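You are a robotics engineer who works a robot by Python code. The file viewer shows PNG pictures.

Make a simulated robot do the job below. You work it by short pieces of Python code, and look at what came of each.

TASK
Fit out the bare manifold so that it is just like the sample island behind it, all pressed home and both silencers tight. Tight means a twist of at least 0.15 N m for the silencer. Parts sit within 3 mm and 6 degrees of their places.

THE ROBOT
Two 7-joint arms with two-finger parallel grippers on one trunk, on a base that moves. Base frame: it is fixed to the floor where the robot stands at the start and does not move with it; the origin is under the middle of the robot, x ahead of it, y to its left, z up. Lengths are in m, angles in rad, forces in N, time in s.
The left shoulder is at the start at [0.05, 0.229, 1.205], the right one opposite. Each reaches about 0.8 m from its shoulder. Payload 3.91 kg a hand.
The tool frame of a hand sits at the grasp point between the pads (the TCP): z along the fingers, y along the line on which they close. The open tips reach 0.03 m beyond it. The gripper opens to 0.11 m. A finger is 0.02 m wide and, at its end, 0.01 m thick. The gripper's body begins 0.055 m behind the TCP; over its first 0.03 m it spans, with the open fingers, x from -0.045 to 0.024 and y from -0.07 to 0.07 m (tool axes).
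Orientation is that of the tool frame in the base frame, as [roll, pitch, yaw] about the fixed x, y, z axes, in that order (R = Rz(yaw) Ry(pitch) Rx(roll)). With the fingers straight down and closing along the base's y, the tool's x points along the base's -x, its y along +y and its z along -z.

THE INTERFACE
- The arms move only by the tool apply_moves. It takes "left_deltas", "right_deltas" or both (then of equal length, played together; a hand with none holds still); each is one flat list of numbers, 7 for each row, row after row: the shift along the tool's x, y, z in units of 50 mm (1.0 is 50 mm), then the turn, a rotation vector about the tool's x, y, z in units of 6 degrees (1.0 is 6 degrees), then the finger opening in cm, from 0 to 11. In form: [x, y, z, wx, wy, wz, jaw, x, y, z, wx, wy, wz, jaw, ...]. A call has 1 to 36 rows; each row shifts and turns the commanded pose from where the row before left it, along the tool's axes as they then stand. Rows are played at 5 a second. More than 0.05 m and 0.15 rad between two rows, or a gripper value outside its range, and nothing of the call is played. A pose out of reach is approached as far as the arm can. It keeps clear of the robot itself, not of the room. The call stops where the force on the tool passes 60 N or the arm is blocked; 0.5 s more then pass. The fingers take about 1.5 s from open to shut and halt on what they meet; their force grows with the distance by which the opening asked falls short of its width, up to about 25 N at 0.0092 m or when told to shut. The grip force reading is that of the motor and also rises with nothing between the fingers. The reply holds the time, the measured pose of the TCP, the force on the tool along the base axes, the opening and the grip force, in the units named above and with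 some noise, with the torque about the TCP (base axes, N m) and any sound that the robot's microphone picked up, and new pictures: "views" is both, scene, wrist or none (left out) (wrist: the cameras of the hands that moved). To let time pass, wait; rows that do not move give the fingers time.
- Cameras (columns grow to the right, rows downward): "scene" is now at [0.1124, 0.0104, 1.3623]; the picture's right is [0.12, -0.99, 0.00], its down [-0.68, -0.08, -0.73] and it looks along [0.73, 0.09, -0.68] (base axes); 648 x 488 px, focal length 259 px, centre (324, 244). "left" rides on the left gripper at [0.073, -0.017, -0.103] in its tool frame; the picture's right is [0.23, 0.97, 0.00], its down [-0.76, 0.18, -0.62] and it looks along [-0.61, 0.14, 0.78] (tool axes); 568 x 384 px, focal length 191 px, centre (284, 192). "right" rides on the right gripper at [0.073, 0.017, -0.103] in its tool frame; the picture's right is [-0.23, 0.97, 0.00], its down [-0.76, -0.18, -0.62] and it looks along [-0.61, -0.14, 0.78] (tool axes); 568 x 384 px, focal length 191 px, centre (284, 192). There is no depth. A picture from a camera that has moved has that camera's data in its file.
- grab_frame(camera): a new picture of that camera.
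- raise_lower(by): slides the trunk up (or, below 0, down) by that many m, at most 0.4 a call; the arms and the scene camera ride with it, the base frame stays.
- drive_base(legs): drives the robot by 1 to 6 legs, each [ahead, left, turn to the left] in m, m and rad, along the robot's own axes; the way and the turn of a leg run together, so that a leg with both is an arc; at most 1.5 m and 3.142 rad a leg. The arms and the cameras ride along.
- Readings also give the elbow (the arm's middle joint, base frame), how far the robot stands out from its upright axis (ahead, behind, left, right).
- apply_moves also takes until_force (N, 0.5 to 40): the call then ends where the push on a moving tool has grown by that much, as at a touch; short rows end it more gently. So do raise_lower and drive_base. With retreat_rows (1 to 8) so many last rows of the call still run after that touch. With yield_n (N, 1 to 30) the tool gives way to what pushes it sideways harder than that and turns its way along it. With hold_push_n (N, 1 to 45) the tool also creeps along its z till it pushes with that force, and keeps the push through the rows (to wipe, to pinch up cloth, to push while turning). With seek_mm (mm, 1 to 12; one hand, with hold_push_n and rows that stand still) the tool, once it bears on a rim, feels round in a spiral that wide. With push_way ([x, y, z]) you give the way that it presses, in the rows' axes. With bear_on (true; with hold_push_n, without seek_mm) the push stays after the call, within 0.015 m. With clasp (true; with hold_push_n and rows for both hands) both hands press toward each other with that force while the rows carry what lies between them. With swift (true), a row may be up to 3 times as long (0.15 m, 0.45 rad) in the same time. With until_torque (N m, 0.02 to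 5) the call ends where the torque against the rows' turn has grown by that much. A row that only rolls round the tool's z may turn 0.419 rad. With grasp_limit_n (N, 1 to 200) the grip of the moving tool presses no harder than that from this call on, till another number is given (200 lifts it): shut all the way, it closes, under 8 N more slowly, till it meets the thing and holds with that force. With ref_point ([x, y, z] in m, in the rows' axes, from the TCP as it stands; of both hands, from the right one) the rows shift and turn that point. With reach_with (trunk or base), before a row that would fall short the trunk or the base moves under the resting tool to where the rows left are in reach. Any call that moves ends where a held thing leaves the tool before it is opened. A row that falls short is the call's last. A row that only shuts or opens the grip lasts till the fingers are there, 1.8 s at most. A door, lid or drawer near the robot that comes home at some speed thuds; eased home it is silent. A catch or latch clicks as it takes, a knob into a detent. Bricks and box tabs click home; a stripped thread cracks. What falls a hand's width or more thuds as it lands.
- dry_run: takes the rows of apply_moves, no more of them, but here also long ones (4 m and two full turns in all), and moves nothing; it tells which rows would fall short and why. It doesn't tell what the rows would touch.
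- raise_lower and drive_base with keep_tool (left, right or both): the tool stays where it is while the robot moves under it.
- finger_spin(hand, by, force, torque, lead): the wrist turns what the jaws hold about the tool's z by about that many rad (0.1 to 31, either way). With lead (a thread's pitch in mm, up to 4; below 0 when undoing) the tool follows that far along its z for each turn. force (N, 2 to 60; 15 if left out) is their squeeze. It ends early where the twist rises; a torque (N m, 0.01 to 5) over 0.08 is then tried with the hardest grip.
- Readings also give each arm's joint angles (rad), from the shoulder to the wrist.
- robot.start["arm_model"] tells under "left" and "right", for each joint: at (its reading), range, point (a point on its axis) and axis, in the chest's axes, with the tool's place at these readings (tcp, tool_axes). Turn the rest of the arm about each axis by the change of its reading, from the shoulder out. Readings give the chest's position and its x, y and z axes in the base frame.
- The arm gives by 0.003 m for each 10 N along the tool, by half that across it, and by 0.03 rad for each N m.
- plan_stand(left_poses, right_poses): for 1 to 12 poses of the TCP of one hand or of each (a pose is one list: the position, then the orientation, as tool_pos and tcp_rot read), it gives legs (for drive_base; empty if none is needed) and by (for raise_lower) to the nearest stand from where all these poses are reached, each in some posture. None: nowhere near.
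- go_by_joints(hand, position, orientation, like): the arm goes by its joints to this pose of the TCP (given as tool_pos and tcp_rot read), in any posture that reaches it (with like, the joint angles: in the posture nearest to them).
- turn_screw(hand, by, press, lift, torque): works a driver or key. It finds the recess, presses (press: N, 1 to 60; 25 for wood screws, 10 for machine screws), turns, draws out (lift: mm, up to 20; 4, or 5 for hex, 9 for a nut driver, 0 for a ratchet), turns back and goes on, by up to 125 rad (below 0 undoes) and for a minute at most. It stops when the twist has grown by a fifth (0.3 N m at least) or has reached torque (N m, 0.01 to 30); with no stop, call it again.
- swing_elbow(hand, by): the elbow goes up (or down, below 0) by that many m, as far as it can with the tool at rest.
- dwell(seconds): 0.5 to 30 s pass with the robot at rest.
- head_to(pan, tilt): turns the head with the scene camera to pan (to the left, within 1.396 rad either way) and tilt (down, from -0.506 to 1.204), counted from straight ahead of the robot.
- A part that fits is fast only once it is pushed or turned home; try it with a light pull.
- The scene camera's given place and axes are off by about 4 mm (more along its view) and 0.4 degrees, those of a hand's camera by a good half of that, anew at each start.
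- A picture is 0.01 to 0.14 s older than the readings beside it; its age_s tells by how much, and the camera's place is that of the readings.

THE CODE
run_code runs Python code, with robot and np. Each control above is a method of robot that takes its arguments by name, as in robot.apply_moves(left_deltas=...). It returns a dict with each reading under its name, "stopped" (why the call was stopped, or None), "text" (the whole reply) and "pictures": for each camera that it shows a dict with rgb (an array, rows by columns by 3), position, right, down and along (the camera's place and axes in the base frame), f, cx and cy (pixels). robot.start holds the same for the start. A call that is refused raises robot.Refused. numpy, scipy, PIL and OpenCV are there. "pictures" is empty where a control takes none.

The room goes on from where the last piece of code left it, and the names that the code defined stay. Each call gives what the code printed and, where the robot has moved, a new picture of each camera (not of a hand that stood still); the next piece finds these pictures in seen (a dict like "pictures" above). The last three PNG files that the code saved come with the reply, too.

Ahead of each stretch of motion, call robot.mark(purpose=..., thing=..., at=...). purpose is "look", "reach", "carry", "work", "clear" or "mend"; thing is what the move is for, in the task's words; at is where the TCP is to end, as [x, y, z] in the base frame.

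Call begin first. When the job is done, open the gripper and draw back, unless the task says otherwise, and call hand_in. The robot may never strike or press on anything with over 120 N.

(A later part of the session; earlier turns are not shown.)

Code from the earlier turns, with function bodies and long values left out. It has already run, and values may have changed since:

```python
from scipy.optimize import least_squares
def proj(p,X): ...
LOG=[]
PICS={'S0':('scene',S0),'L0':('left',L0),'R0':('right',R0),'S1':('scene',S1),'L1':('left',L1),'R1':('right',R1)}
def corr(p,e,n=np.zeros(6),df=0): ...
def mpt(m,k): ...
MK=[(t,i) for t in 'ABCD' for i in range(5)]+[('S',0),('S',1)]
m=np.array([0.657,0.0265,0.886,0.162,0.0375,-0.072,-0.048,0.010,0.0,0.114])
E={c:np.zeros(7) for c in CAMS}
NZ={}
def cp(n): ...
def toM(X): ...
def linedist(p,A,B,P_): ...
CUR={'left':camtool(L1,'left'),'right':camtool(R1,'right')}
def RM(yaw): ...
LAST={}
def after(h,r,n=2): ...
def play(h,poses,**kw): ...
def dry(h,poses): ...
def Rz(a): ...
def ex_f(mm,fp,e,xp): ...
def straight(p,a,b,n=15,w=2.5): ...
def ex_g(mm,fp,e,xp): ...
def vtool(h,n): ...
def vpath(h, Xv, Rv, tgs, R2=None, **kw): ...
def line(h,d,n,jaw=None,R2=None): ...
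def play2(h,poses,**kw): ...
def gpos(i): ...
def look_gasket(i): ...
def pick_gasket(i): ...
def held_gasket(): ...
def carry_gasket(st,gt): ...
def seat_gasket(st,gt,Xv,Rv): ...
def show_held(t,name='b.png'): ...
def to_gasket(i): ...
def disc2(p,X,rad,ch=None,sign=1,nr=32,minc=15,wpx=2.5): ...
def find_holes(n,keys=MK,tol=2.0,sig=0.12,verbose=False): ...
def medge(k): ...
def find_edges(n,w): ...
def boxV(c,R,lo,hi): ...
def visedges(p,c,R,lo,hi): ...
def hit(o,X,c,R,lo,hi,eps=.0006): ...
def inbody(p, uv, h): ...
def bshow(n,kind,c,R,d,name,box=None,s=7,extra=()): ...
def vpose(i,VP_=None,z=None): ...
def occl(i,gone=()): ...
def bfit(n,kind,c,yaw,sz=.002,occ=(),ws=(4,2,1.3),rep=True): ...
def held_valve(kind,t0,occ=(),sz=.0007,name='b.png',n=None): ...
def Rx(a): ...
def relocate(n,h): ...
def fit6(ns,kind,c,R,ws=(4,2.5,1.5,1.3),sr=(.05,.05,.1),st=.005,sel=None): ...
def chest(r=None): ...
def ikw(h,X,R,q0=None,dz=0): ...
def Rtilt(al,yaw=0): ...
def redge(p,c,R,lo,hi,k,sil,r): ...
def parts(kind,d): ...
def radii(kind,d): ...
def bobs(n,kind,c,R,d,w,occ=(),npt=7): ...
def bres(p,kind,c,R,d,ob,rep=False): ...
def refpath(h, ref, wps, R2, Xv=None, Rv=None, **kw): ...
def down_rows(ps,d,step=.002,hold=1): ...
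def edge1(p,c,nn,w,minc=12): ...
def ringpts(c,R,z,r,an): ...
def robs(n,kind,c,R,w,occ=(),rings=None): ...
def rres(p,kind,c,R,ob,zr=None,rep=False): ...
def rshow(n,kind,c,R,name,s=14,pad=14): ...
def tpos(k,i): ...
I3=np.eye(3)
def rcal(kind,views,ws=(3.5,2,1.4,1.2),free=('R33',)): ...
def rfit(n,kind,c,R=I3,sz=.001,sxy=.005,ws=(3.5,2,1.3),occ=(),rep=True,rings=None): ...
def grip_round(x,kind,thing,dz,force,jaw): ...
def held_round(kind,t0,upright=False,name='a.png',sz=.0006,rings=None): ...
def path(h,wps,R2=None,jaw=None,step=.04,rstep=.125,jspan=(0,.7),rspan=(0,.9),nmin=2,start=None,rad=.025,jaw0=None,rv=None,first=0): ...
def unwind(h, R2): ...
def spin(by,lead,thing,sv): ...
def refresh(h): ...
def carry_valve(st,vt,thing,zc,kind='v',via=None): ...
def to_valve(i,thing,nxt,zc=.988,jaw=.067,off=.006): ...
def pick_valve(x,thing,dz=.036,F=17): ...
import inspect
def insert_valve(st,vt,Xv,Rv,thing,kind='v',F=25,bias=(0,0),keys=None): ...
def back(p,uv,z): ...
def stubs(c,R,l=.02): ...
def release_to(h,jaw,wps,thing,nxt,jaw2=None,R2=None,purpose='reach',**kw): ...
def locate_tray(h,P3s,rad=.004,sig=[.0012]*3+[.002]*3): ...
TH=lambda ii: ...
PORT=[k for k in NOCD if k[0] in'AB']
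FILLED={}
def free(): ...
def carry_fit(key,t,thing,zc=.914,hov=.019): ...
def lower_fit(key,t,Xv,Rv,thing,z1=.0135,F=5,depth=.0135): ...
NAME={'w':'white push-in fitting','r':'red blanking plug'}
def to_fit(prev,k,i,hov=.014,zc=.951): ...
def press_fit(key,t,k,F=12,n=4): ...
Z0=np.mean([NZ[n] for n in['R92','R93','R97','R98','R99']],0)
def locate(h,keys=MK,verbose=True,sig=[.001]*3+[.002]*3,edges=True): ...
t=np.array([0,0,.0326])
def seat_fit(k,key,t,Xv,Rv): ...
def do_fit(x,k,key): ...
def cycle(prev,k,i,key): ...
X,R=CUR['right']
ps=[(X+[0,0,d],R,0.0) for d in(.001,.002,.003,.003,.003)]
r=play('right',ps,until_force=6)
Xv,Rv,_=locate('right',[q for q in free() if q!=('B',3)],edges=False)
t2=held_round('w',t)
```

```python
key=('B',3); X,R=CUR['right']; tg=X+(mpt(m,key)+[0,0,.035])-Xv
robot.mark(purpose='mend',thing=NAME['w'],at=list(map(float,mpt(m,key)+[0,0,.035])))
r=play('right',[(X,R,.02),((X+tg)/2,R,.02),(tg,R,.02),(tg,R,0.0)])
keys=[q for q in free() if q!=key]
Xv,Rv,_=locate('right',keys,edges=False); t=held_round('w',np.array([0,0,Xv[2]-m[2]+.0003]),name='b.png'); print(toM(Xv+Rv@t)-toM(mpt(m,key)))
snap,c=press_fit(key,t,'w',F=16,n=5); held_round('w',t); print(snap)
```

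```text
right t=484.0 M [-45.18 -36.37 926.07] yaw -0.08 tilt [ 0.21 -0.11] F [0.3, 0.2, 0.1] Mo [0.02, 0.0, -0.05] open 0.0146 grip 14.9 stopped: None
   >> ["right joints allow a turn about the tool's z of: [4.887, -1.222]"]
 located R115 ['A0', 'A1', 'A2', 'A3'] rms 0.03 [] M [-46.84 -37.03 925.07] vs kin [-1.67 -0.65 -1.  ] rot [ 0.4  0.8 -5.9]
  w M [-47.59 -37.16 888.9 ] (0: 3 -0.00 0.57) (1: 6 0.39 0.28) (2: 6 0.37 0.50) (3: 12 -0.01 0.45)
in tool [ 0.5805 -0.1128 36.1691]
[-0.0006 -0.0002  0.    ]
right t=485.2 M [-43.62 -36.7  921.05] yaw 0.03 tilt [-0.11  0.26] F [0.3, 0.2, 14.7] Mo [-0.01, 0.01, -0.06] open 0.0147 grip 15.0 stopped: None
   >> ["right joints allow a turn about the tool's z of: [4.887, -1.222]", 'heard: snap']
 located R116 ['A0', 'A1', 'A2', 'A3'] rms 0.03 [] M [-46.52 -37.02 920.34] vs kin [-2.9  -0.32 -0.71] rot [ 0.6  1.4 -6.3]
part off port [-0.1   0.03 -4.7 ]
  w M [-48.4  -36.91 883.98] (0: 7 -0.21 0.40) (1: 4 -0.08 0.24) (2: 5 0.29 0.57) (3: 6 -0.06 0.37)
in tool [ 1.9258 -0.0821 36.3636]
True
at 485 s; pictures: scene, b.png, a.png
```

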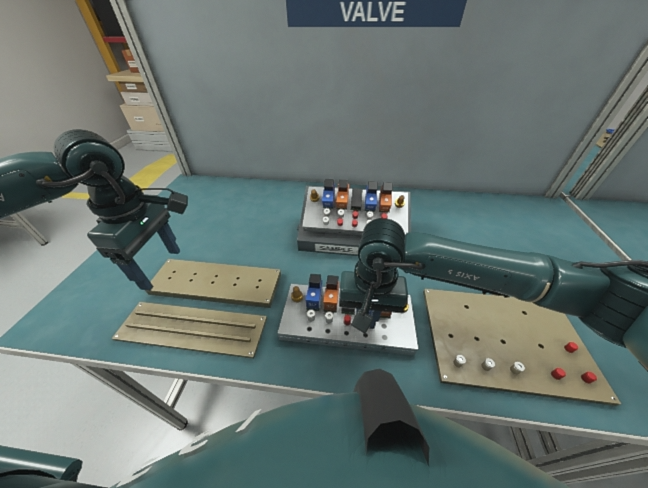

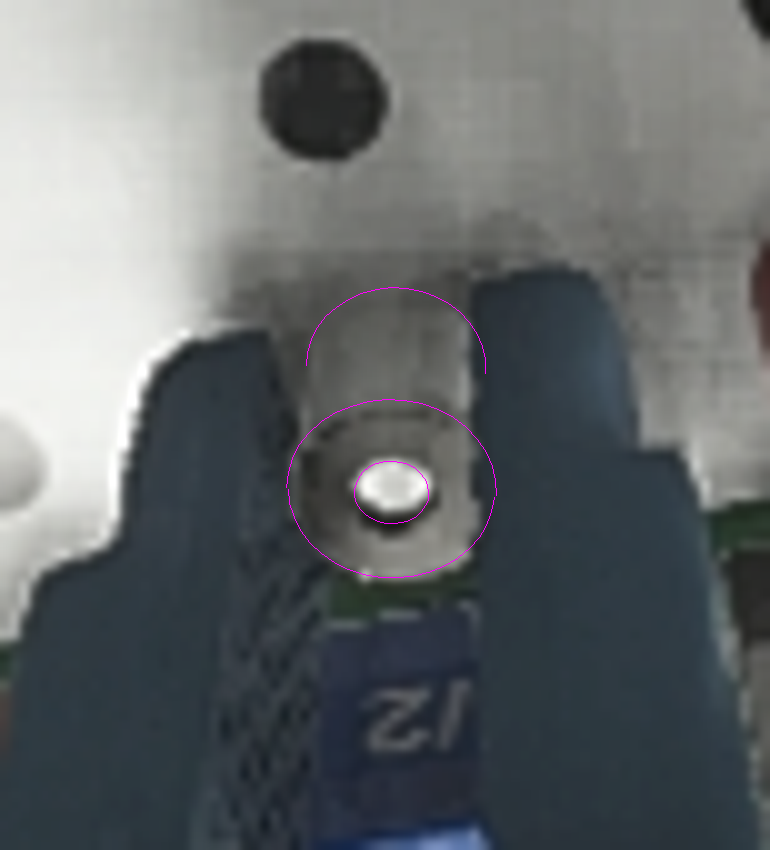

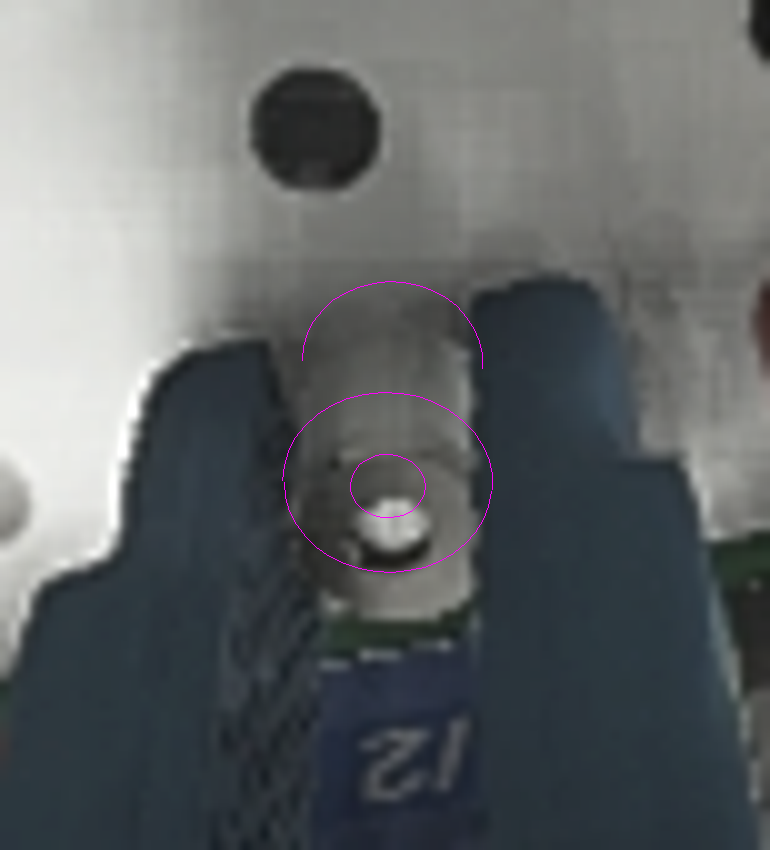

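```python
FILLED[('B',3)]='w'; DZ=.0345
def press_fit(key,t,k,F=14,n=5):
    robot.mark(purpose='work',thing=NAME[k],at=list(map(float,mpt(m,key)+[0,0,t[2]])))
    r=play('right',line('right',[0,0,0],n),hold_push_n=F,grasp_limit_n=200); keys=[q for q in free() if q!=key]
    Xv,Rv,_=locate('right',keys,edges=len(keys)<4); c=toM(Xv+Rv@t)-toM(mpt(m,key)); print('part off port',np.round(c*1000,2)); return 'snap' in r['text'],c
def do_fit(x,k,key):
    t=grip_round(x,k,NAME[k],DZ,17,.022)
    if not(.012<LOG[-1]['right_opening']<.017) or abs(t[0])>.003: print('ODD GRIP'); return False
    globals().update(t=t)
    Xv,Rv,oh=carry_fit(key,t,NAME[k],hov=.0195)
    globals().update(Xv=Xv,Rv=Rv)
    if not(.012<LOG[-1]['right_opening']<.017): print('LOST'); return False
    t2=held_round(k,t,name='b.png')
    if np.linalg.norm((t2-t)[[0,2]])>.0012 or np.linalg.norm(Xv-CUR['right'][0])>.005 or len(oh)<min(3,len(free())-1): print('CHECK'); return False
    t=.65*t+.35*t2; t[1]=0
    return seat_fit(k,key,t,Xv,Rv)
def seat_fit(k,key,t,Xv,Rv):
    Xv,Rv,c=lower_fit(key,t,Xv,Rv,NAME[k],z1=.0148,F=8,depth=.0178); snap='snap' in LOG[-1]['text']
    globals().update(t=t,Xv=Xv,Rv=Rv,pushed=False)
    if (not snap or c[2]>.0008) and c[2]<.0065 and np.hypot(*c[:2])<.0015:
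        s2,c=press_fit(key,t,k); snap|=s2; globals().update(pushed=True)
    held_round(k,t)
    if snap and c[2]<.001: FILLED[key]=k; return True
    print('NOT HOME YET'); return False
X,R=CUR['right']
dry('right',[(X+[0,0,.03],R,.03),(tpos('r',3)+[0,0,.07],RM(0),.03),(tpos('r',3)+[0,0,.034],RM(0),.03),(tpos('r',1)+[0,0,.034],RM(0),.03)])
pushed=True
x=to_fit('w','r',3,hov=.021,zc=.957)
```

```text
every row is in reach
right t=486.6 M [-43.68 -36.7  921.28] yaw 0.02 tilt [-0.14  0.26] F [-0.1, -0.7, -0.5] Mo [0.01, 0.0, 0.0] open 0.0229 grip 0.0 stopped: None
   >> ["right joints allow a turn about the tool's z of: [4.887, -1.222]"]
right t=491.1 M [ -37.84 -430.69  919.2 ] yaw 0.07 tilt [-0.05 -0.1 ] F [0.7, -0.2, 0.7] Mo [0.0, -0.03, 0.0] open 0.0309 grip 0.0 stopped: None
   >> ["right joints allow a turn about the tool's z of: [5.585, -0.175]"]
others 2 [1.89 0.08 0.2 ]
  r M [ -38.1  -429.8   871.07] (0: 13 0.07 0.13) (1: 15 0.10 0.10) (2: 8 0.18 0.32)
at 491 s; pictures: scene, right, b.png
```

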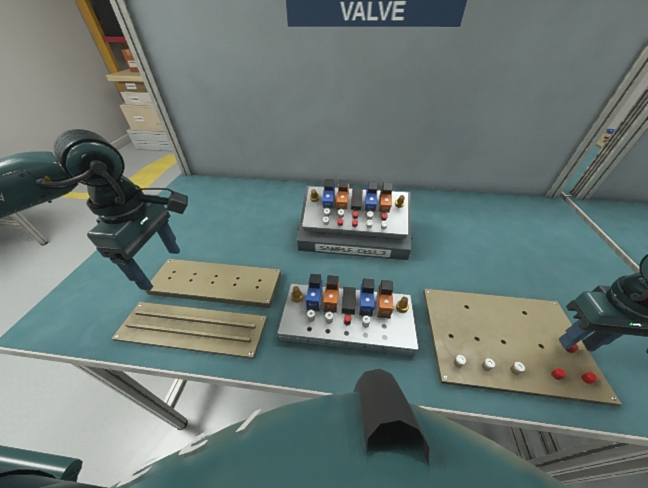

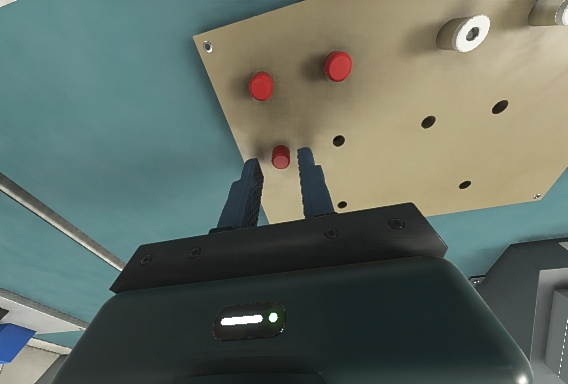

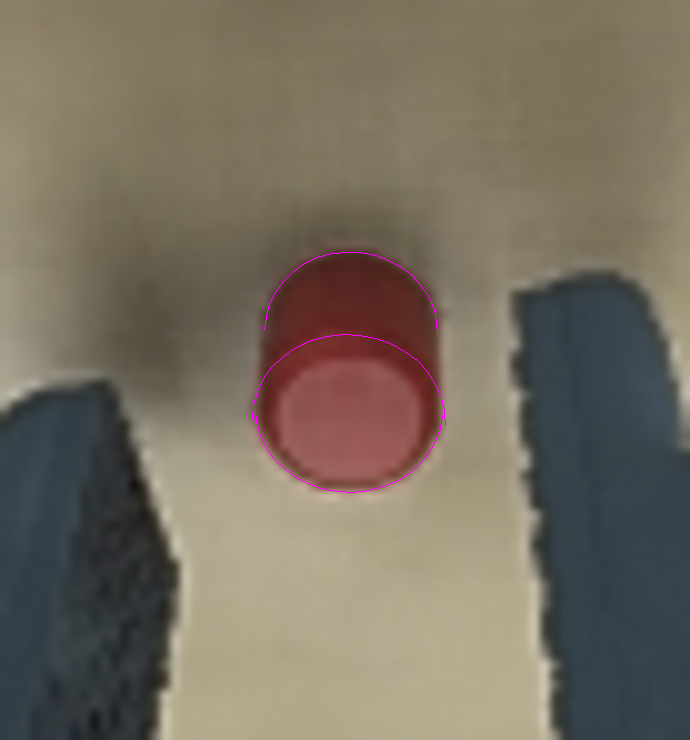

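```python
ok=do_fit(x,'r',('B',4)); print(ok)
```

```text
right t=493.2 M [ -39.85 -428.88  905.64] yaw -0.04 tilt [ 0.31 -0.15] F [-0.8, 0.3, 0.3] Mo [-0.02, -0.04, -0.03] open 0.0144 grip 15.2 stopped: None
   >> ["right joints allow a turn about the tool's z of: [5.585, -0.175]"]
  r M [ -39.43 -429.48  871.05] (0: 9 -0.04 0.20) (1: 5 0.02 0.21) (2: 5 0.45 0.39)
in tool [-0.6239 -0.5377 34.5824]
right t=497.0 M [-47.58 -74.6  941.27] yaw -0.05 tilt [-0.13  0.29] F [0.0, -0.1, -0.8] Mo [-0.02, 0.0, 0.02] open 0.0144 grip 14.4 stopped: None
   >> ["right joints allow a turn about the tool's z of: [4.887, -1.222]"]
aim [-46.96 -73.97 942.96] 17
 located R120 ['A0', 'A1', 'A2', 'A3', 'A4'] rms 0.05 [] M [-50.21 -74.35 940.84] vs kin [-2.63  0.24 -0.43] rot [ 1.1  1.4 -5.8]
  r M [-50.1  -73.71 906.23] (0: 7 -0.01 0.36) (1: 5 0.02 0.41) (2: 7 0.65 0.47)
in tool [-0.0515  0.4417 34.6165]
right t=499.9 M [-45.1  -73.77 927.49] yaw 0.49 tilt [-0.28  0.06] F [-0.7, -0.3, -1.6] Mo [0.01, -0.02, 0.01] open 0.0144 grip 14.9 stopped: stopped in row 12 (right hand): the force on the tool changed by as much as was asked; the commanded pose now lies on the row's line, as far along as the tool got
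   >> ["right joints allow a turn about the tool's z of: [4.887, -1.222]", "stopped in row 12 (right hand): the force on the tool changed by as much as was asked; the commanded pose now lies on the row's line, as far along as the tool got"]
 located R121 ['A0', 'A1', 'A2', 'A3', 'A4'] rms 0.03 [] M [-46.98 -73.83 926.83] vs kin [-1.89 -0.06 -0.67] rot [ 1.5  1.1 -5.9]
part off port [0.54 0.2  3.36]
right t=501.1 M [-43.76 -72.34 922.79] yaw 0.63 tilt [-0.11 -0.25] F [-2.4, -1.6, 15.0] Mo [0.0, 0.05, -0.01] open 0.0144 grip 24.5 stopped: None
   >> ["right joints allow a turn about the tool's z of: [4.887, -1.222]", 'heard: snap']
 located R122 ['A0', 'A1', 'A2', 'A3', 'A4'] rms 0.03 [] M [-46.85 -73.61 922.64] vs kin [-3.09 -1.26 -0.15] rot [ 0.6  1.5 -6.2]
part off port [ 0.52  0.23 -0.83]
  r M [-46.27 -73.91 887.94] (0: 9 -0.03 0.21) (1: 6 -0.01 0.50) (2: 2 0.48 0.50)
in tool [-0.5822 -0.1762 34.7031]
True
at 501 s; pictures: scene, right, b.png, a.png
```

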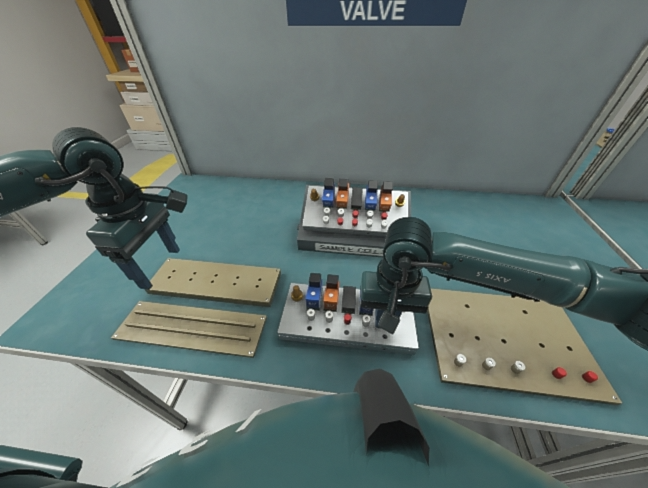

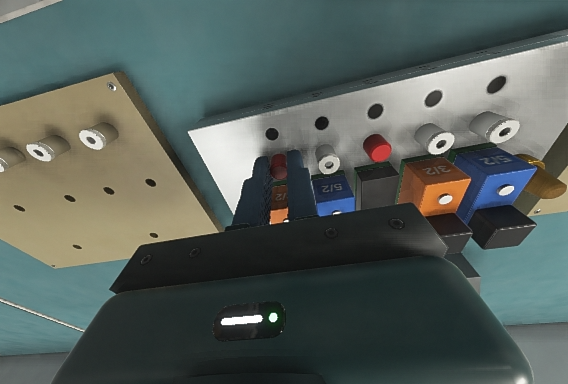

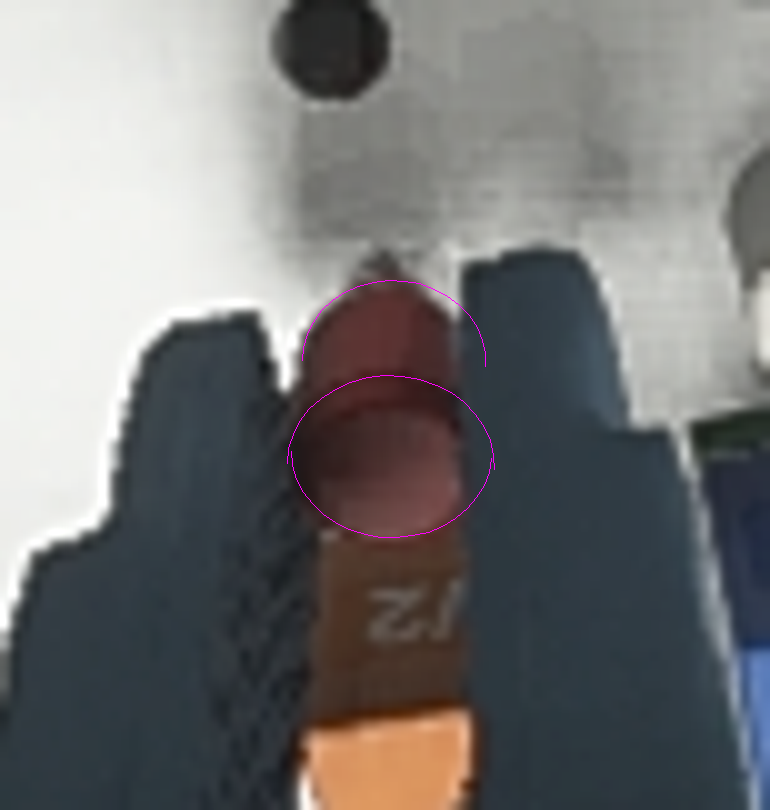

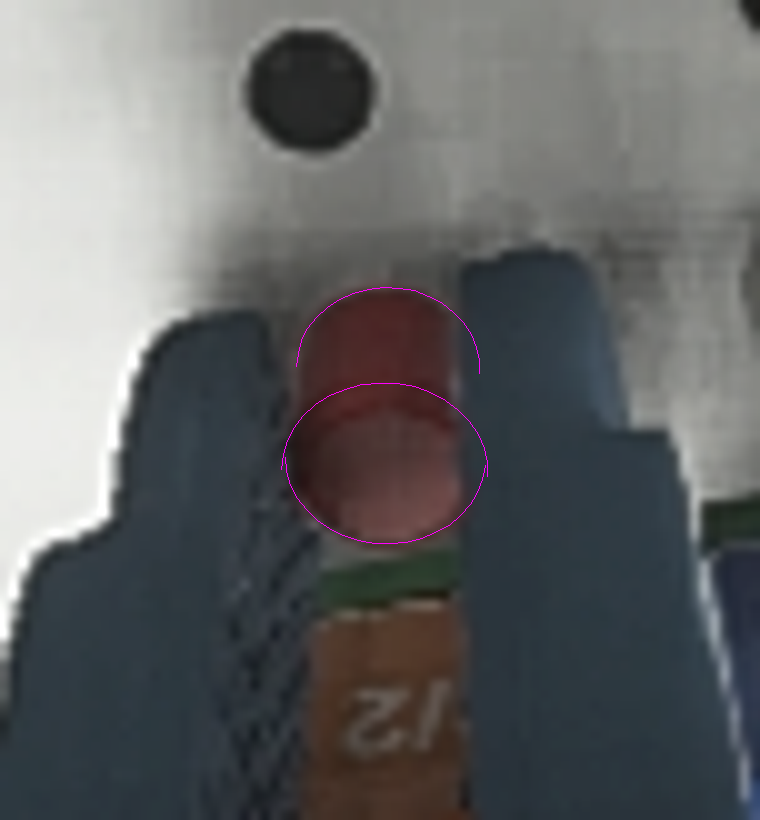

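```python
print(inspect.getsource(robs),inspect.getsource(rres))
for n in['R113','R116','R120','R121','R122']:
    for key,k in FILLED.items():
        if abs(toM(vtool('right',n)[0])[1]-toM(mpt(m,key))[1])<.02 or (n in('R113','R116') and key[1]>=3): continue
        x=rfit(n,k,mpt(m,key),sz=.001,rep=False); print(n,key,k,np.round((toM(x)-toM(mpt(m,key)))*1000,2))
```

```text
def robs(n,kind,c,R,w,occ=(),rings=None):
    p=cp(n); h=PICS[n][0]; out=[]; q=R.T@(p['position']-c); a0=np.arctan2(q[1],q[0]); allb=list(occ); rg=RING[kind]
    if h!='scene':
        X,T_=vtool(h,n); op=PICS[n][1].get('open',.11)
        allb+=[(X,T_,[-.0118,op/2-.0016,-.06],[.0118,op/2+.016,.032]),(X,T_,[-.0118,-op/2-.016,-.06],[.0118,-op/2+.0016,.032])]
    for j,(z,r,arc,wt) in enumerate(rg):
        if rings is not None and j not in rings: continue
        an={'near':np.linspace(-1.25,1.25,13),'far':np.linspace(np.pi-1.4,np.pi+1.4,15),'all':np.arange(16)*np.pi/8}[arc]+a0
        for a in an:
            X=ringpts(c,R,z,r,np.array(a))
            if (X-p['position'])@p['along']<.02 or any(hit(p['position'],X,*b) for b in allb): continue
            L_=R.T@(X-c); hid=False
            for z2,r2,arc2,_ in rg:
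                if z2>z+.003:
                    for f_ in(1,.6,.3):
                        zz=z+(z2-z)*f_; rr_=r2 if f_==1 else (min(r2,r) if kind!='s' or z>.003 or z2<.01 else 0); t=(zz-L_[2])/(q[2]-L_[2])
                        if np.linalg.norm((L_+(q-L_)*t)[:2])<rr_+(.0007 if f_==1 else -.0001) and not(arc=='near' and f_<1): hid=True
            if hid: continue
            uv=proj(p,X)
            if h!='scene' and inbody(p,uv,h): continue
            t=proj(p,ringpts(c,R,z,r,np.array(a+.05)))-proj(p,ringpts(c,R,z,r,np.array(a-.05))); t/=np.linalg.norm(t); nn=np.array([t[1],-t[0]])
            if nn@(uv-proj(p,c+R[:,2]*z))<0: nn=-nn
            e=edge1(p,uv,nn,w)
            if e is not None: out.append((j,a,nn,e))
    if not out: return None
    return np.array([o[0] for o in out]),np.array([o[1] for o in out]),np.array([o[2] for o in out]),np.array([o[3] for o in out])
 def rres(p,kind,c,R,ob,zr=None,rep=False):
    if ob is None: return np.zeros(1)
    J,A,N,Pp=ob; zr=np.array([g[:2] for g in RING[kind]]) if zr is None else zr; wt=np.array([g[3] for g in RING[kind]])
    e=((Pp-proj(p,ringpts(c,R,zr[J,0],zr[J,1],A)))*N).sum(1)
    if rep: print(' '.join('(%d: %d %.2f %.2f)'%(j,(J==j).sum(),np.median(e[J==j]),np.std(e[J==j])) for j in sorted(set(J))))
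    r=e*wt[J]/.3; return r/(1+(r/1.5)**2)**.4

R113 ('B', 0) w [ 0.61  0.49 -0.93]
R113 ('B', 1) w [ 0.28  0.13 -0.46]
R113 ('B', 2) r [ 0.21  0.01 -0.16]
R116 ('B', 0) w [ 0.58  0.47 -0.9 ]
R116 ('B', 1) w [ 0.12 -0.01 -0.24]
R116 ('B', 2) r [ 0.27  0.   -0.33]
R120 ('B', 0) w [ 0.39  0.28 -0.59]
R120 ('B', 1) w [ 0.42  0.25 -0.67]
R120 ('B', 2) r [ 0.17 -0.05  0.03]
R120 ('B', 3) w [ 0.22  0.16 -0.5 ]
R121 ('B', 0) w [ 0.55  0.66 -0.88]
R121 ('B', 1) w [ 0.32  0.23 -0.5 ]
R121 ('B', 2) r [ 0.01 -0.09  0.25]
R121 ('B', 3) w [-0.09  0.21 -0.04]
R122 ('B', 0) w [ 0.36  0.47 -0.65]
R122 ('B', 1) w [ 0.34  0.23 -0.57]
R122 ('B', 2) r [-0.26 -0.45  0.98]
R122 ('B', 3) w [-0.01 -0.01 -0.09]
at 501 s; pictures: none, as the robot has not moved
```

```python
def locate(h,keys=MK,verbose=True,sig=[.001]*3+[.002]*3,edges=True):
    n=LAST[h]; p=PICS[n][1]; z0=Z0.copy(); z0[0]=-.002; best=None; Xk=toM(CUR[h][0])
    near=min(PORT,key=lambda k:np.linalg.norm((toM(mpt(m,k))-Xk)[:2])); keys=[k for k in keys if k!=near]
    fk=[k for k in FILLED if abs(k[1]-near[1])>=1 and not(k[0]=='B' and (near[0]=='A' and abs(k[1]-near[1])<=1))]
    fp={k:mpt(m,k)+Rz(m[3])@([.00025,.0001,-.0004] if FILLED[k]=='w' else [.0001,0,0]) for k in fk}
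    oc={k:[(mpt(m,q),I3,[-.0085,-.0085,0],[.0085,.0085,.02]) for q in FILLED if q!=k] for k in fk}
    cands=[]
    for d in[(0,0),(.002,0),(-.002,0),(0,.002),(0,-.002)]:
        NZ[n]=z0+np.r_[d,0,0,0,0]; oh=oe=of=[]
        for tol in(3.0,1.8,1.2):
            oh=find_holes(n,keys=keys,tol=tol); oe=find_edges(n,max(tol,1.3)) if edges else []
            of=[(k,robs(n,FILLED[k],fp[k],I3,tol,oc[k])) for k in fk]; of=[o for o in of if o[1] is not None]
            P3=np.array([mpt(m,o[1]) for o in oh]).reshape(-1,3); UV=np.array([o[2] for o in oh]).reshape(-1,2)
            def f(z):
                q=corr(p,E[h],z,E[h][6]); d=np.concatenate([(proj(q,P3)-UV).ravel()/.1]+[linedist(q,A,B,P_)/.6 for k,A,B,P_ in oe])
                return np.concatenate([d/(1+(d/2)**2)**.35,(z-z0)/sig]+[.45*rres(q,FILLED[k],fp[k],I3,ob) for k,ob in of])
            s=least_squares(f,NZ[n],x_scale=.001); NZ[n]=s.x
        q=cp(n); good=sum(int((abs(rres(q,FILLED[k],fp[k],I3,ob))<1).sum()) for k,ob in of)+15*len(oh)+sum(int((abs(linedist(q,A,B,P_))<.5).sum()) for k,A,B,P_ in oe)
        cands.append((good,NZ[n].copy(),oh,oe,of,P3,UV))
    good,NZ[n],oh,oe,of,P3,UV=max(cands,key=lambda c:c[0]); X,R=vtool(h,n); globals().update(GOOD=good)
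    if verbose: print(' located',n,[c[0] for c in cands],[o[1][0]+str(o[1][1]) for o in oh],'rms %.2f'%(np.sqrt(((proj(cp(n),P3)-UV)**2).mean()) if len(oh) else 0),[(k,len(P_),round(float(np.median(linedist(cp(n),A,B,P_))),2)) for k,A,B,P_ in oe],[k[0]+str(k[1]) for k,_ in of],'M',np.round(toM(X)*1000,2),'vs kin',np.round((toM(X)-toM(CUR[h][0]))*1000,2),'rot',np.round(NZ[n][3:]*1000,1))
    return X,R,oh
_=locate('right',free(),edges=False); _=locate('right',[],edges=True); _=locate('right',[],edges=False); _=locate('right',free(),edges=False)
def do_fit(x,k,key):
    t=grip_round(x,k,NAME[k],DZ,17,.022)
    if not(.012<LOG[-1]['right_opening']<.017) or abs(t[0])>.003: print('ODD GRIP'); return False
    globals().update(t=t)
    Xv,Rv,oh=carry_fit(key,t,NAME[k],hov=.0205)
    globals().update(Xv=Xv,Rv=Rv)
    if not(.012<LOG[-1]['right_opening']<.017): print('LOST'); return False
    t2=held_round(k,t,name='b.png')
    if np.linalg.norm((t2-t)[[0,2]])>.0012 or np.linalg.norm(Xv-CUR['right'][0])>.005 or GOOD<80: print('CHECK'); return False
    t=.5*t+.5*t2; t[1]=0
    return seat_fit(k,key,t,Xv,Rv)
x=to_fit('r','w',0,hov=.021,zc=.957)
```

```text
located R122 [243, 241, 243, 243, 243] ['A0', 'A1', 'A2', 'A3', 'A4'] rms 0.03 [] ['B0', 'B1', 'B2', 'B3'] M [-46.86 -73.6  922.65] vs kin [-3.1  -1.26 -0.14] rot [ 0.6  1.3 -6.3]
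 located R122 [220, 218, 221, 220, 221] [] rms 0.00 [('front', 30, -0.19), ('right', 22, -0.09), ('left', 14, -0.08)] ['B0', 'B1', 'B2', 'B3'] M [-46.56 -73.4  922.68] vs kin [-2.8  -1.06 -0.11] rot [-2.4  1.  -7. ]
 located R122 [169, 169, 169, 168, 169] [] rms 0.00 [] ['B0', 'B1', 'B2', 'B3'] M [-46.77 -73.51 922.56] vs kin [-3.01 -1.16 -0.24] rot [ 0.2  1.  -6.4]
 located R122 [243, 241, 243, 243, 243] ['A0', 'A1', 'A2', 'A3', 'A4'] rms 0.03 [] ['B0', 'B1', 'B2', 'B3'] M [-46.86 -73.6  922.65] vs kin [-3.1  -1.26 -0.14] rot [ 0.6  1.3 -6.3]
right t=502.5 M [-43.74 -72.35 922.91] yaw 0.65 tilt [-0.12 -0.26] F [0.3, -0.3, -0.3] Mo [-0.03, 0.03, 0.0] open 0.0232 grip 0.0 stopped: None
   >> ["right joints allow a turn about the tool's z of: [4.887, -1.222]"]
right t=504.5 M [ -95.71 -209.47  917.  ] yaw -0.21 tilt [ 0.18 -0.08] F [0.1, -0.2, -1.0] Mo [-0.01, 0.01, -0.02] open 0.0301 grip 0.1 stopped: None
   >> ["right joints allow a turn about the tool's z of: [5.061, -1.047]"]
others 2 [ 0.99  0.61 -0.02]
  w M [ -94.46 -209.26  870.58] (0: 8 0.33 0.38) (1: 15 0.06 0.52) (2: 8 -0.60 0.42) (3: 15 -0.63 0.61)
at 505 s; pictures: scene, right, b.png
```

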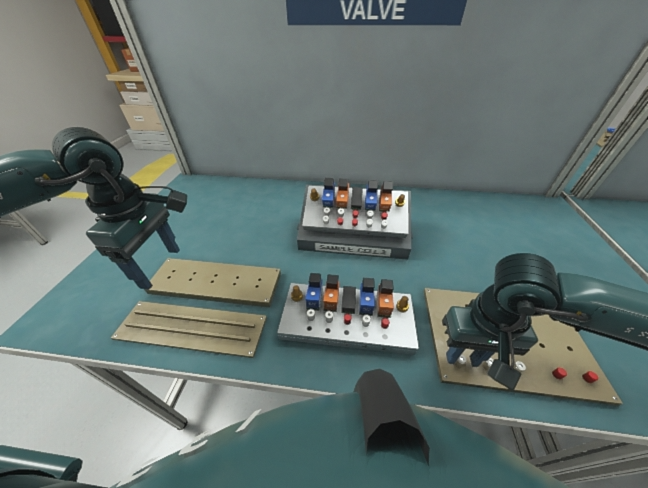

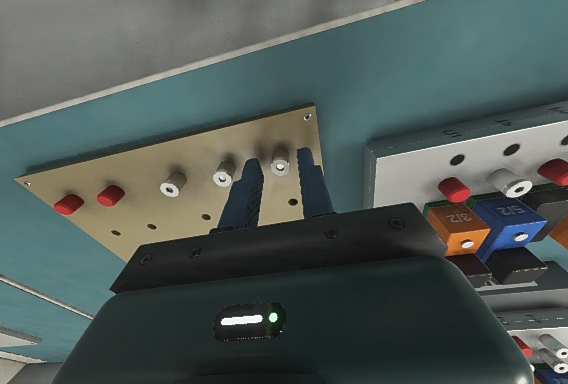

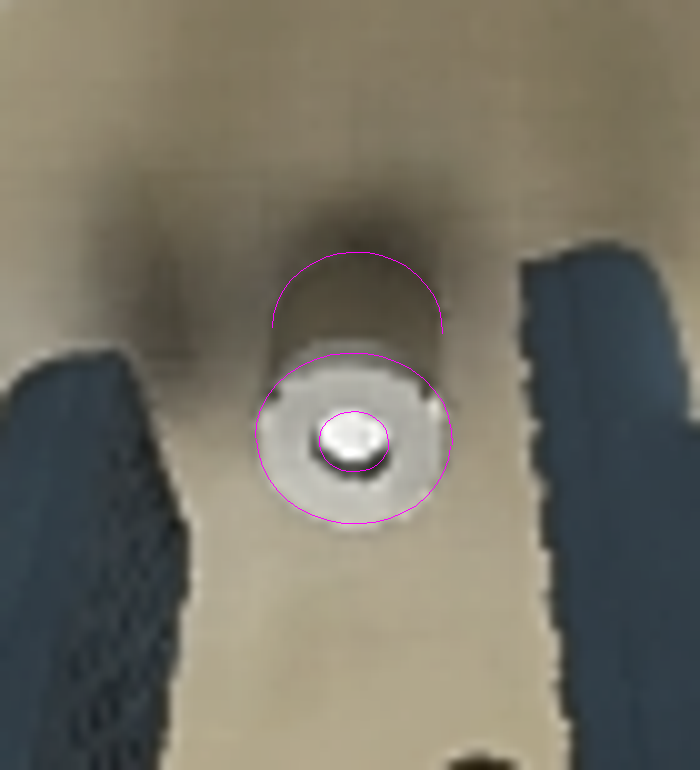

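```python
ok=do_fit(x+Rz(m[3])@[.0003,-.0002,-.0002],'w',('A',0)); print(ok)
```

```text
right t=505.8 M [ -93.72 -210.63  903.55] yaw -0.11 tilt [-0.17 -0.01] F [0.1, 0.3, -1.0] Mo [0.01, -0.01, 0.01] open 0.0152 grip 15.3 stopped: None
   >> ["right joints allow a turn about the tool's z of: [5.236, -1.047]"]
  w M [ -92.82 -210.87  869.07] (0: 7 -0.14 0.22) (1: 7 0.12 0.50) (2: 5 0.35 1.00) (3: 11 0.17 0.47)
in tool [-0.8112 -0.2151 34.4795]
right t=509.0 M [-71.88  73.78 944.19] yaw 0.19 tilt [0.03 0.04] F [-0.4, 0.0, 0.4] Mo [0.01, 0.03, 0.0] open 0.0152 grip 14.9 stopped: None
   >> ["right joints allow a turn about the tool's z of: [4.712, -1.396]"]
aim [-70.94  73.97 943.85] 14
 located R126 [122, 122, 122, 122, 122] ['A3', 'A4'] rms 0.03 [] ['B2', 'B3', 'B4'] M [-73.86  73.48 943.5 ] vs kin [-1.98 -0.3  -0.69] rot [ 0.4  1.3 -5.1]
  w M [-73.09  73.51 909.01] (0: 6 -0.25 0.41) (1: 6 0.07 0.14) (2: 1 2.22 0.00) (3: 10 -0.10 0.51)
in tool [-0.8239 -0.0068 34.4964]
right t=512.0 M [-69.47  74.51 922.14] yaw 0.37 tilt [0.05 0.18] F [0.1, 3.5, -0.4] Mo [-0.03, 0.0, -0.01] open 0.0151 grip 14.6 stopped: None
   >> ["right joints allow a turn about the tool's z of: [4.712, -1.396]", 'heard: snap']
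 located R127 [181, 177, 182, 177, 178] ['A2', 'A3', 'A4'] rms 0.10 [('front', 26, -0.45), ('right', 21, -0.15), ('left', 22, 0.01)] ['B2', 'B3', 'B4'] M [-70.99  74.03 921.81] vs kin [-1.52 -0.48 -0.33] rot [-0.3  0.9 -7.6]
part off port [ 0.72  0.17 -1.56]
  w M [-70.14  73.98 887.24] (0: 7 -0.19 0.56) (1: 6 -0.01 0.64) (2: 3 0.50 0.65) (3: 10 0.01 0.49)
in tool [-0.8962 -0.1498 34.5655]
True
at 512 s; pictures: scene, right, b.png, a.png
```

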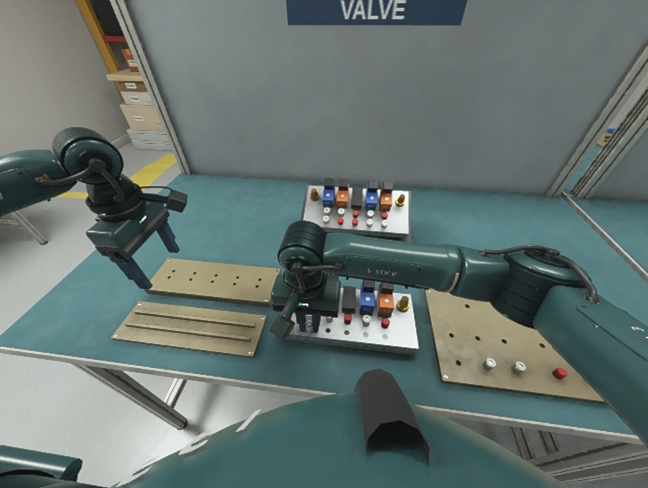

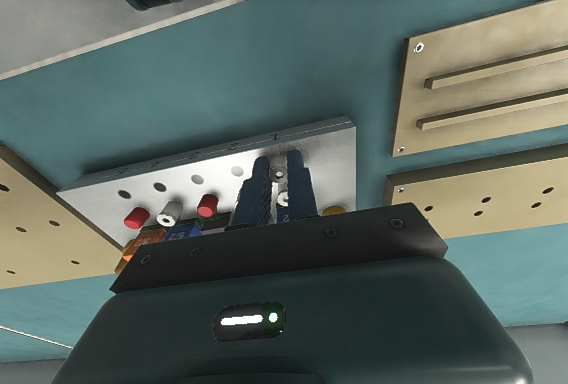

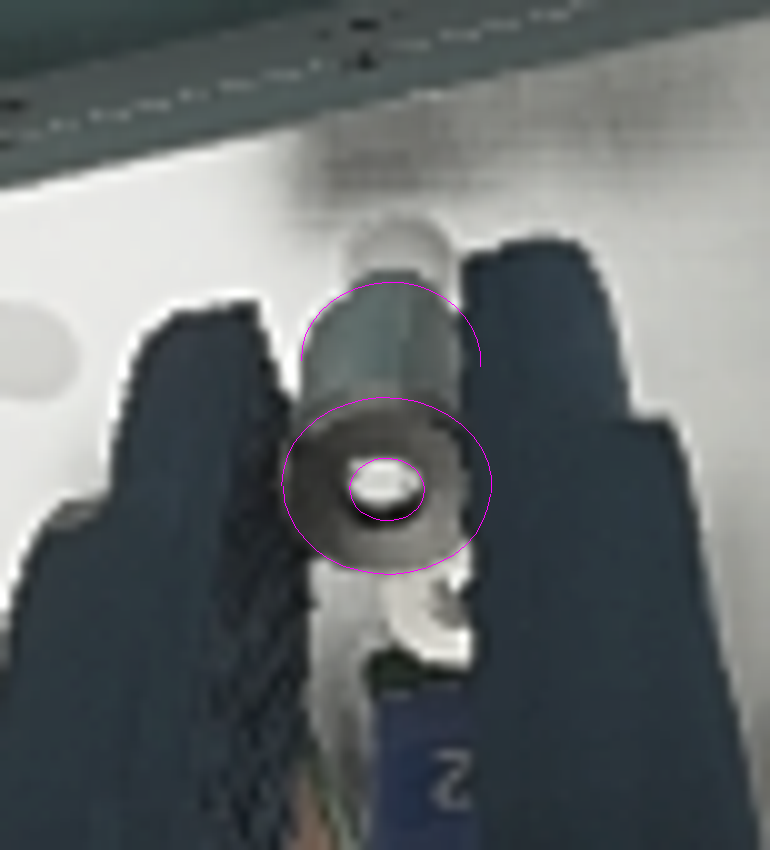

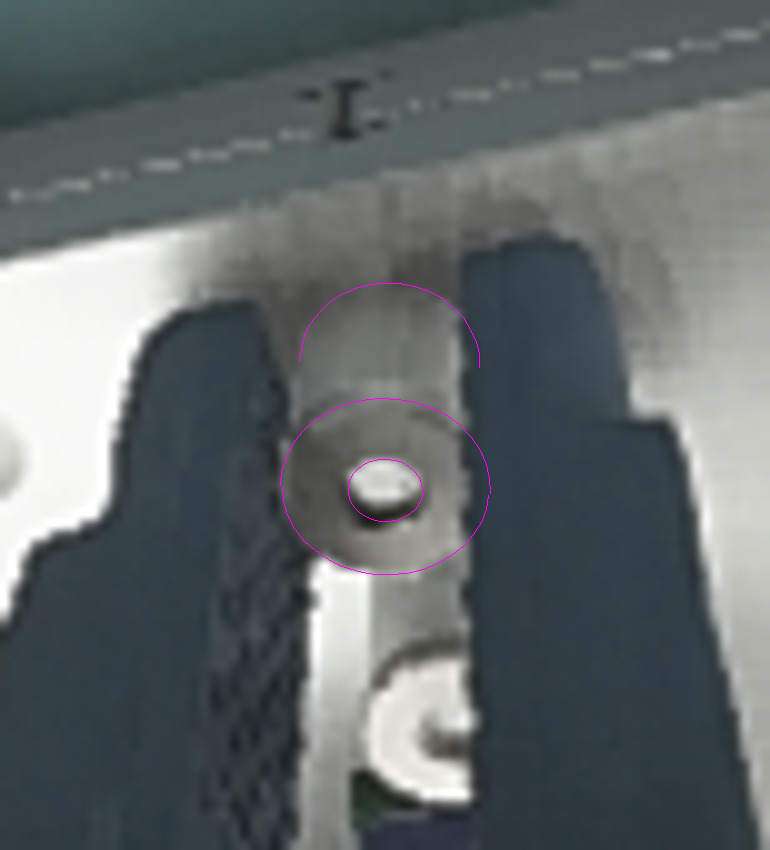

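```python
def cycle(prev,k,i,key):
    x=to_fit(prev,k,i,hov=.020 if pushed else .016,zc=.957 if pushed else .953); globals().update(x=x)
    d=toM(x)-toM(CUR['right'][0])
    if np.hypot(*d[:2])>.006 or np.linalg.norm(x-tpos(k,i))>.005: print('CHECK PICK',d); return False
    return do_fit(x,k,key)
ok=cycle('w','r',0,('A',1)); print(ok)
```

```text
right t=512.6 M [-69.35  71.98 921.42] yaw 0.31 tilt [-0.06 -0.1 ] F [0.2, 0.3, 0.0] Mo [0.0, 0.0, -0.01] open 0.0229 grip 0.0 stopped: None
   >> ["right joints allow a turn about the tool's z of: [4.712, -1.396]"]
right t=517.0 M [ -96.35 -377.75  917.2 ] yaw -0.14 tilt [-0.14  0.05] F [0.3, -0.3, -0.5] Mo [0.0, 0.0, 0.03] open 0.0296 grip 0.0 stopped: None
   >> ["right joints allow a turn about the tool's z of: [5.411, -0.524]"]
others 2 [-0.37  0.55 -0.05]
  r M [ -95.49 -379.53  870.76] (0: 13 0.06 0.10) (1: 15 0.06 0.11) (2: 8 0.45 0.31)
right t=518.7 M [ -94.18 -378.92  907.09] yaw -0.03 tilt [ 0.19 -0.04] F [0.1, 0.0, -1.0] Mo [-0.01, 0.01, 0.01] open 0.0148 grip 14.6 stopped: None
   >> ["right joints allow a turn about the tool's z of: [5.411, -0.524]"]
  r M [ -94.95 -378.97  872.33] (0: 9 -0.12 0.21) (1: 6 -0.02 0.41) (2: 5 0.25 0.11)
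in tool [ 0.65   -0.039  34.7579]
right t=523.2 M [-70.99  35.97 943.92] yaw -0.00 tilt [-0.09  0.28] F [-0.1, 0.2, -0.2] Mo [0.02, 0.0, -0.01] open 0.0148 grip 14.5 stopped: None
   >> ["right joints allow a turn about the tool's z of: [4.712, -1.396]"]
aim [-70.94  36.98 944.13] 20
 located R131 [186, 185, 184, 186, 184] ['A4'] rms 0.15 [('front', 30, -0.26), ('right', 21, -0.08), ('left', 28, 0.04)] ['B3', 'B4', 'A0'] M [-71.8   36.12 944.25] vs kin [-0.81  0.15  0.33] rot [ 2.1  0.2 -8. ]
  r M [-72.81  36.82 909.63] (0: 9 -0.02 0.36) (1: 5 0.15 0.25) (2: 7 0.69 0.33)
in tool [ 1.1065  0.4614 34.6215]
right t=525.9 M [-70.28  37.33 928.08] yaw 0.36 tilt [-0.18 -0.12] F [0.7, -0.3, -0.2] Mo [0.03, -0.01, 0.0] open 0.0148 grip 14.4 stopped: stopped in row 11 (right hand): the force on the tool changed by as much as was asked; the commanded pose now lies on the row's line, as far along as the tool got
   >> ["right joints allow a turn about the tool's z of: [4.712, -1.396]", "stopped in row 11 (right hand): the force on the tool changed by as much as was asked; the commanded pose now lies on the row's line, as far along as the tool got"]
 located R132 [159, 159, 155, 159, 157] [] rms 0.00 [('front', 29, -0.13), ('right', 22, -0.12), ('left', 23, 0.02)] ['B3', 'B4', 'A0'] M [-70.64  37.47 928.02] vs kin [-0.36  0.15 -0.06] rot [-0.5 -0.8 -6.2]
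part off port [-0.46  0.38  4.45]
right t=527.1 M [-69.69  37.74 924.76] yaw 0.44 tilt [-0.25 -0.07] F [-1.3, -2.7, 15.2] Mo [-0.12, 0.07, 0.03] open 0.014 grip 24.6 stopped: None
   >> ["right joints allow a turn about the tool's z of: [4.712, -1.396]", 'heard: snap']
 located R133 [182, 182, 182, 182, 182] ['A4'] rms 0.16 [('front', 30, -0.3), ('right', 23, -0.1), ('left', 22, 0.05)] ['B3', 'B4', 'A0'] M [-70.7   37.31 924.29] vs kin [-1.01 -0.43 -0.46] rot [ 0.3  0.6 -7.9]
part off port [-0.52  0.27  0.73]
  r M [-71.14  37.48 889.16] (0: 8 -0.12 0.13) (1: 6 -0.23 0.20) (2: 1 0.67 0.00)
in tool [ 0.5688  0.2246 35.1361]
True
at 527 s; pictures: scene, right, b.png, a.png
```

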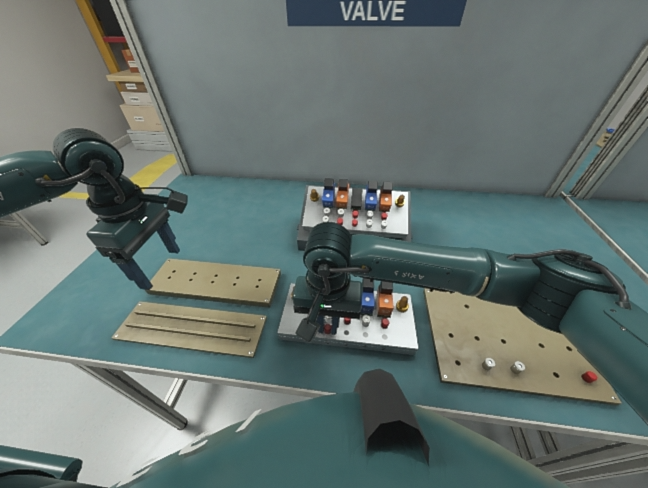

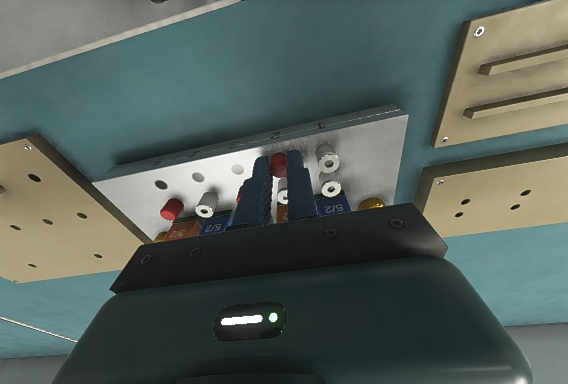

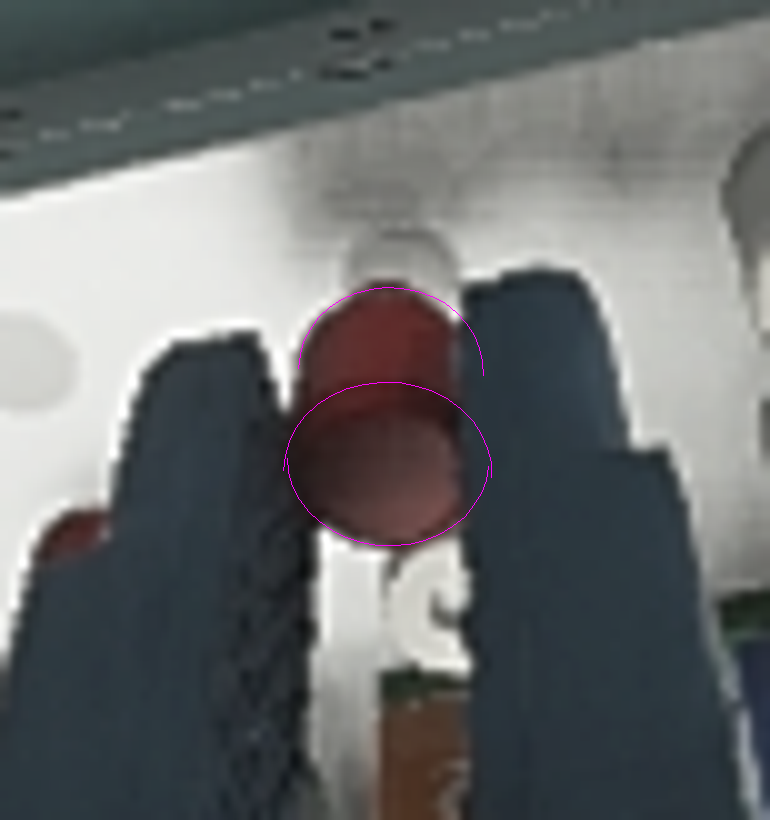

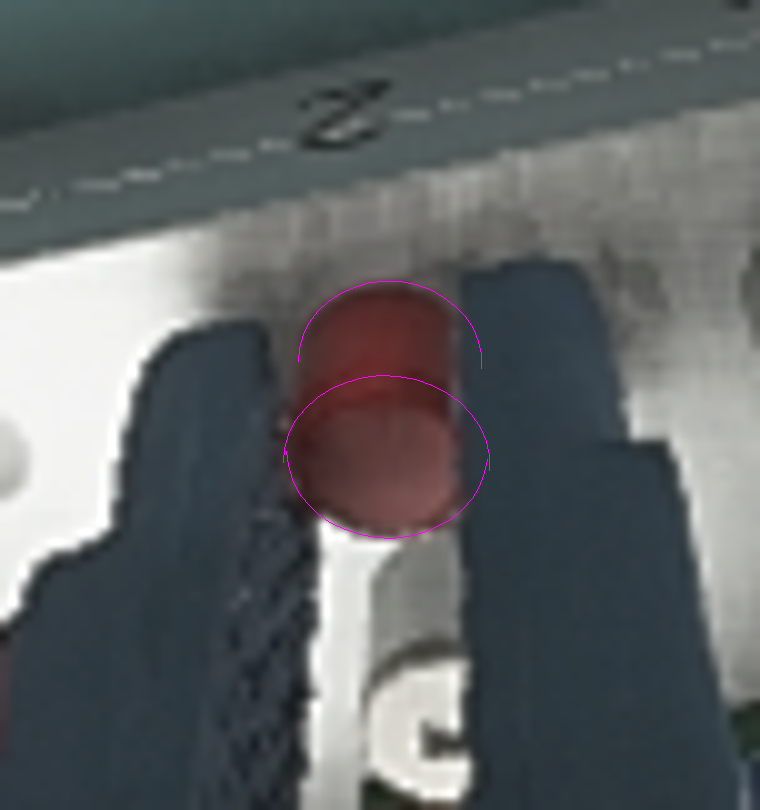

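```python
ok=cycle('r','r',1,('A',2)); print(ok)
```

```text
right t=528.1 M [-67.87  38.23 924.51] yaw 0.46 tilt [ 0.02 -0.11] F [-0.8, -1.4, 0.4] Mo [0.02, 0.03, 0.02] open 0.0231 grip 0.0 stopped: None
   >> ["right joints allow a turn about the tool's z of: [4.712, -1.396]"]
right t=532.6 M [ -94.5  -431.12  918.14] yaw 0.08 tilt [ 0.24 -0.19] F [0.9, -0.4, 0.7] Mo [0.02, 0.0, 0.01] open 0.0304 grip 0.1 stopped: None
   >> ["right joints allow a turn about the tool's z of: [5.585, -0.349]"]
others 0 [0. 0. 0.]
  r M [ -94.35 -430.54  871.02] (0: 13 0.10 0.10) (1: 15 0.11 0.10) (2: 8 0.41 0.33)
right t=534.2 M [ -95.09 -429.65  905.87] yaw 0.15 tilt [-0.25 -0.1 ] F [1.0, 0.5, 0.1] Mo [-0.02, -0.01, -0.01] open 0.0144 grip 15.0 stopped: None
   >> ["right joints allow a turn about the tool's z of: [5.585, -0.349]"]
  r M [ -94.61 -429.92  871.28] (0: 9 -0.04 0.13) (1: 6 -0.02 0.32) (2: 6 0.29 0.28)
in tool [-0.3339 -0.1914 34.5964]
right t=538.6 M [-69.54  -0.84 943.4 ] yaw 0.07 tilt [-0.15  0.19] F [-0.3, -0.6, -0.7] Mo [-0.01, -0.02, 0.03] open 0.0144 grip 14.9 stopped: None
   >> ["right joints allow a turn about the tool's z of: [4.712, -1.396]"]
aim [-70.94   0.   943.97] 20
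 located R137 [201, 200, 201, 202, 198] [] rms 0.00 [('front', 27, -0.14), ('right', 22, -0.07), ('left', 23, 0.08)] ['B0', 'B4', 'A0', 'A1'] M [-70.87  -0.36 943.52] vs kin [-1.33  0.48  0.12] rot [ 1.4 -0.2 -4.7]
  r M [-70.73   0.14 909.26] (0: 6 0.06 0.20) (1: 5 0.20 0.14) (2: 7 0.92 0.54)
in tool [-0.0237  0.3593 34.2638]
right t=541.3 M [-69.43   0.95 927.18] yaw 0.15 tilt [0.34 0.13] F [0.4, 0.0, -2.1] Mo [0.02, 0.02, 0.04] open 0.0144 grip 15.4 stopped: stopped in row 11 (right hand): the force on the tool changed by as much as was asked; the commanded pose now lies on the row's line, as far along as the tool got
   >> ["right joints allow a turn about the tool's z of: [4.712, -1.396]", "stopped in row 11 (right hand): the force on the tool changed by as much as was asked; the commanded pose now lies on the row's line, as far along as the tool got"]
 located R138 [216, 217, 220, 217, 217] ['A4'] rms 0.25 [('front', 26, -0.25), ('right', 22, -0.07), ('left', 23, 0.13)] ['B0', 'B4', 'A0', 'A1'] M [-71.39  -0.11 927.47] vs kin [-1.96 -1.05  0.29] rot [ 1.2  0.  -6.1]
part off port [-0.45  0.04  4.16]
right t=542.5 M [-69.58   0.13 923.71] yaw 0.20 tilt [0.07 0.19] F [0.3, -1.5, 13.3] Mo [-0.05, 0.03, -0.02] open 0.0146 grip 25.2 stopped: None
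   >> ["right joints allow a turn about the tool's z of: [4.712, -1.396]", 'heard: snap']
 located R139 [201, 201, 201, 200, 198] [] rms 0.00 [('front', 24, -0.15), ('right', 22, -0.06), ('left', 25, 0.1)] ['B0', 'B4', 'A0', 'A1'] M [-71.41  -0.09 923.56] vs kin [-1.83 -0.22 -0.15] rot [ 1.2  0.2 -5.3]
part off port [-0.32  0.07  0.26]
  r M [-70.84   0.07 888.71] (0: 9 -0.08 0.12) (1: 6 -0.27 0.93) (2: 1 0.58 0.00)
in tool [-0.5938 -0.0026 34.8524]
True
at 543 s; pictures: scene, right, b.png, a.png
```

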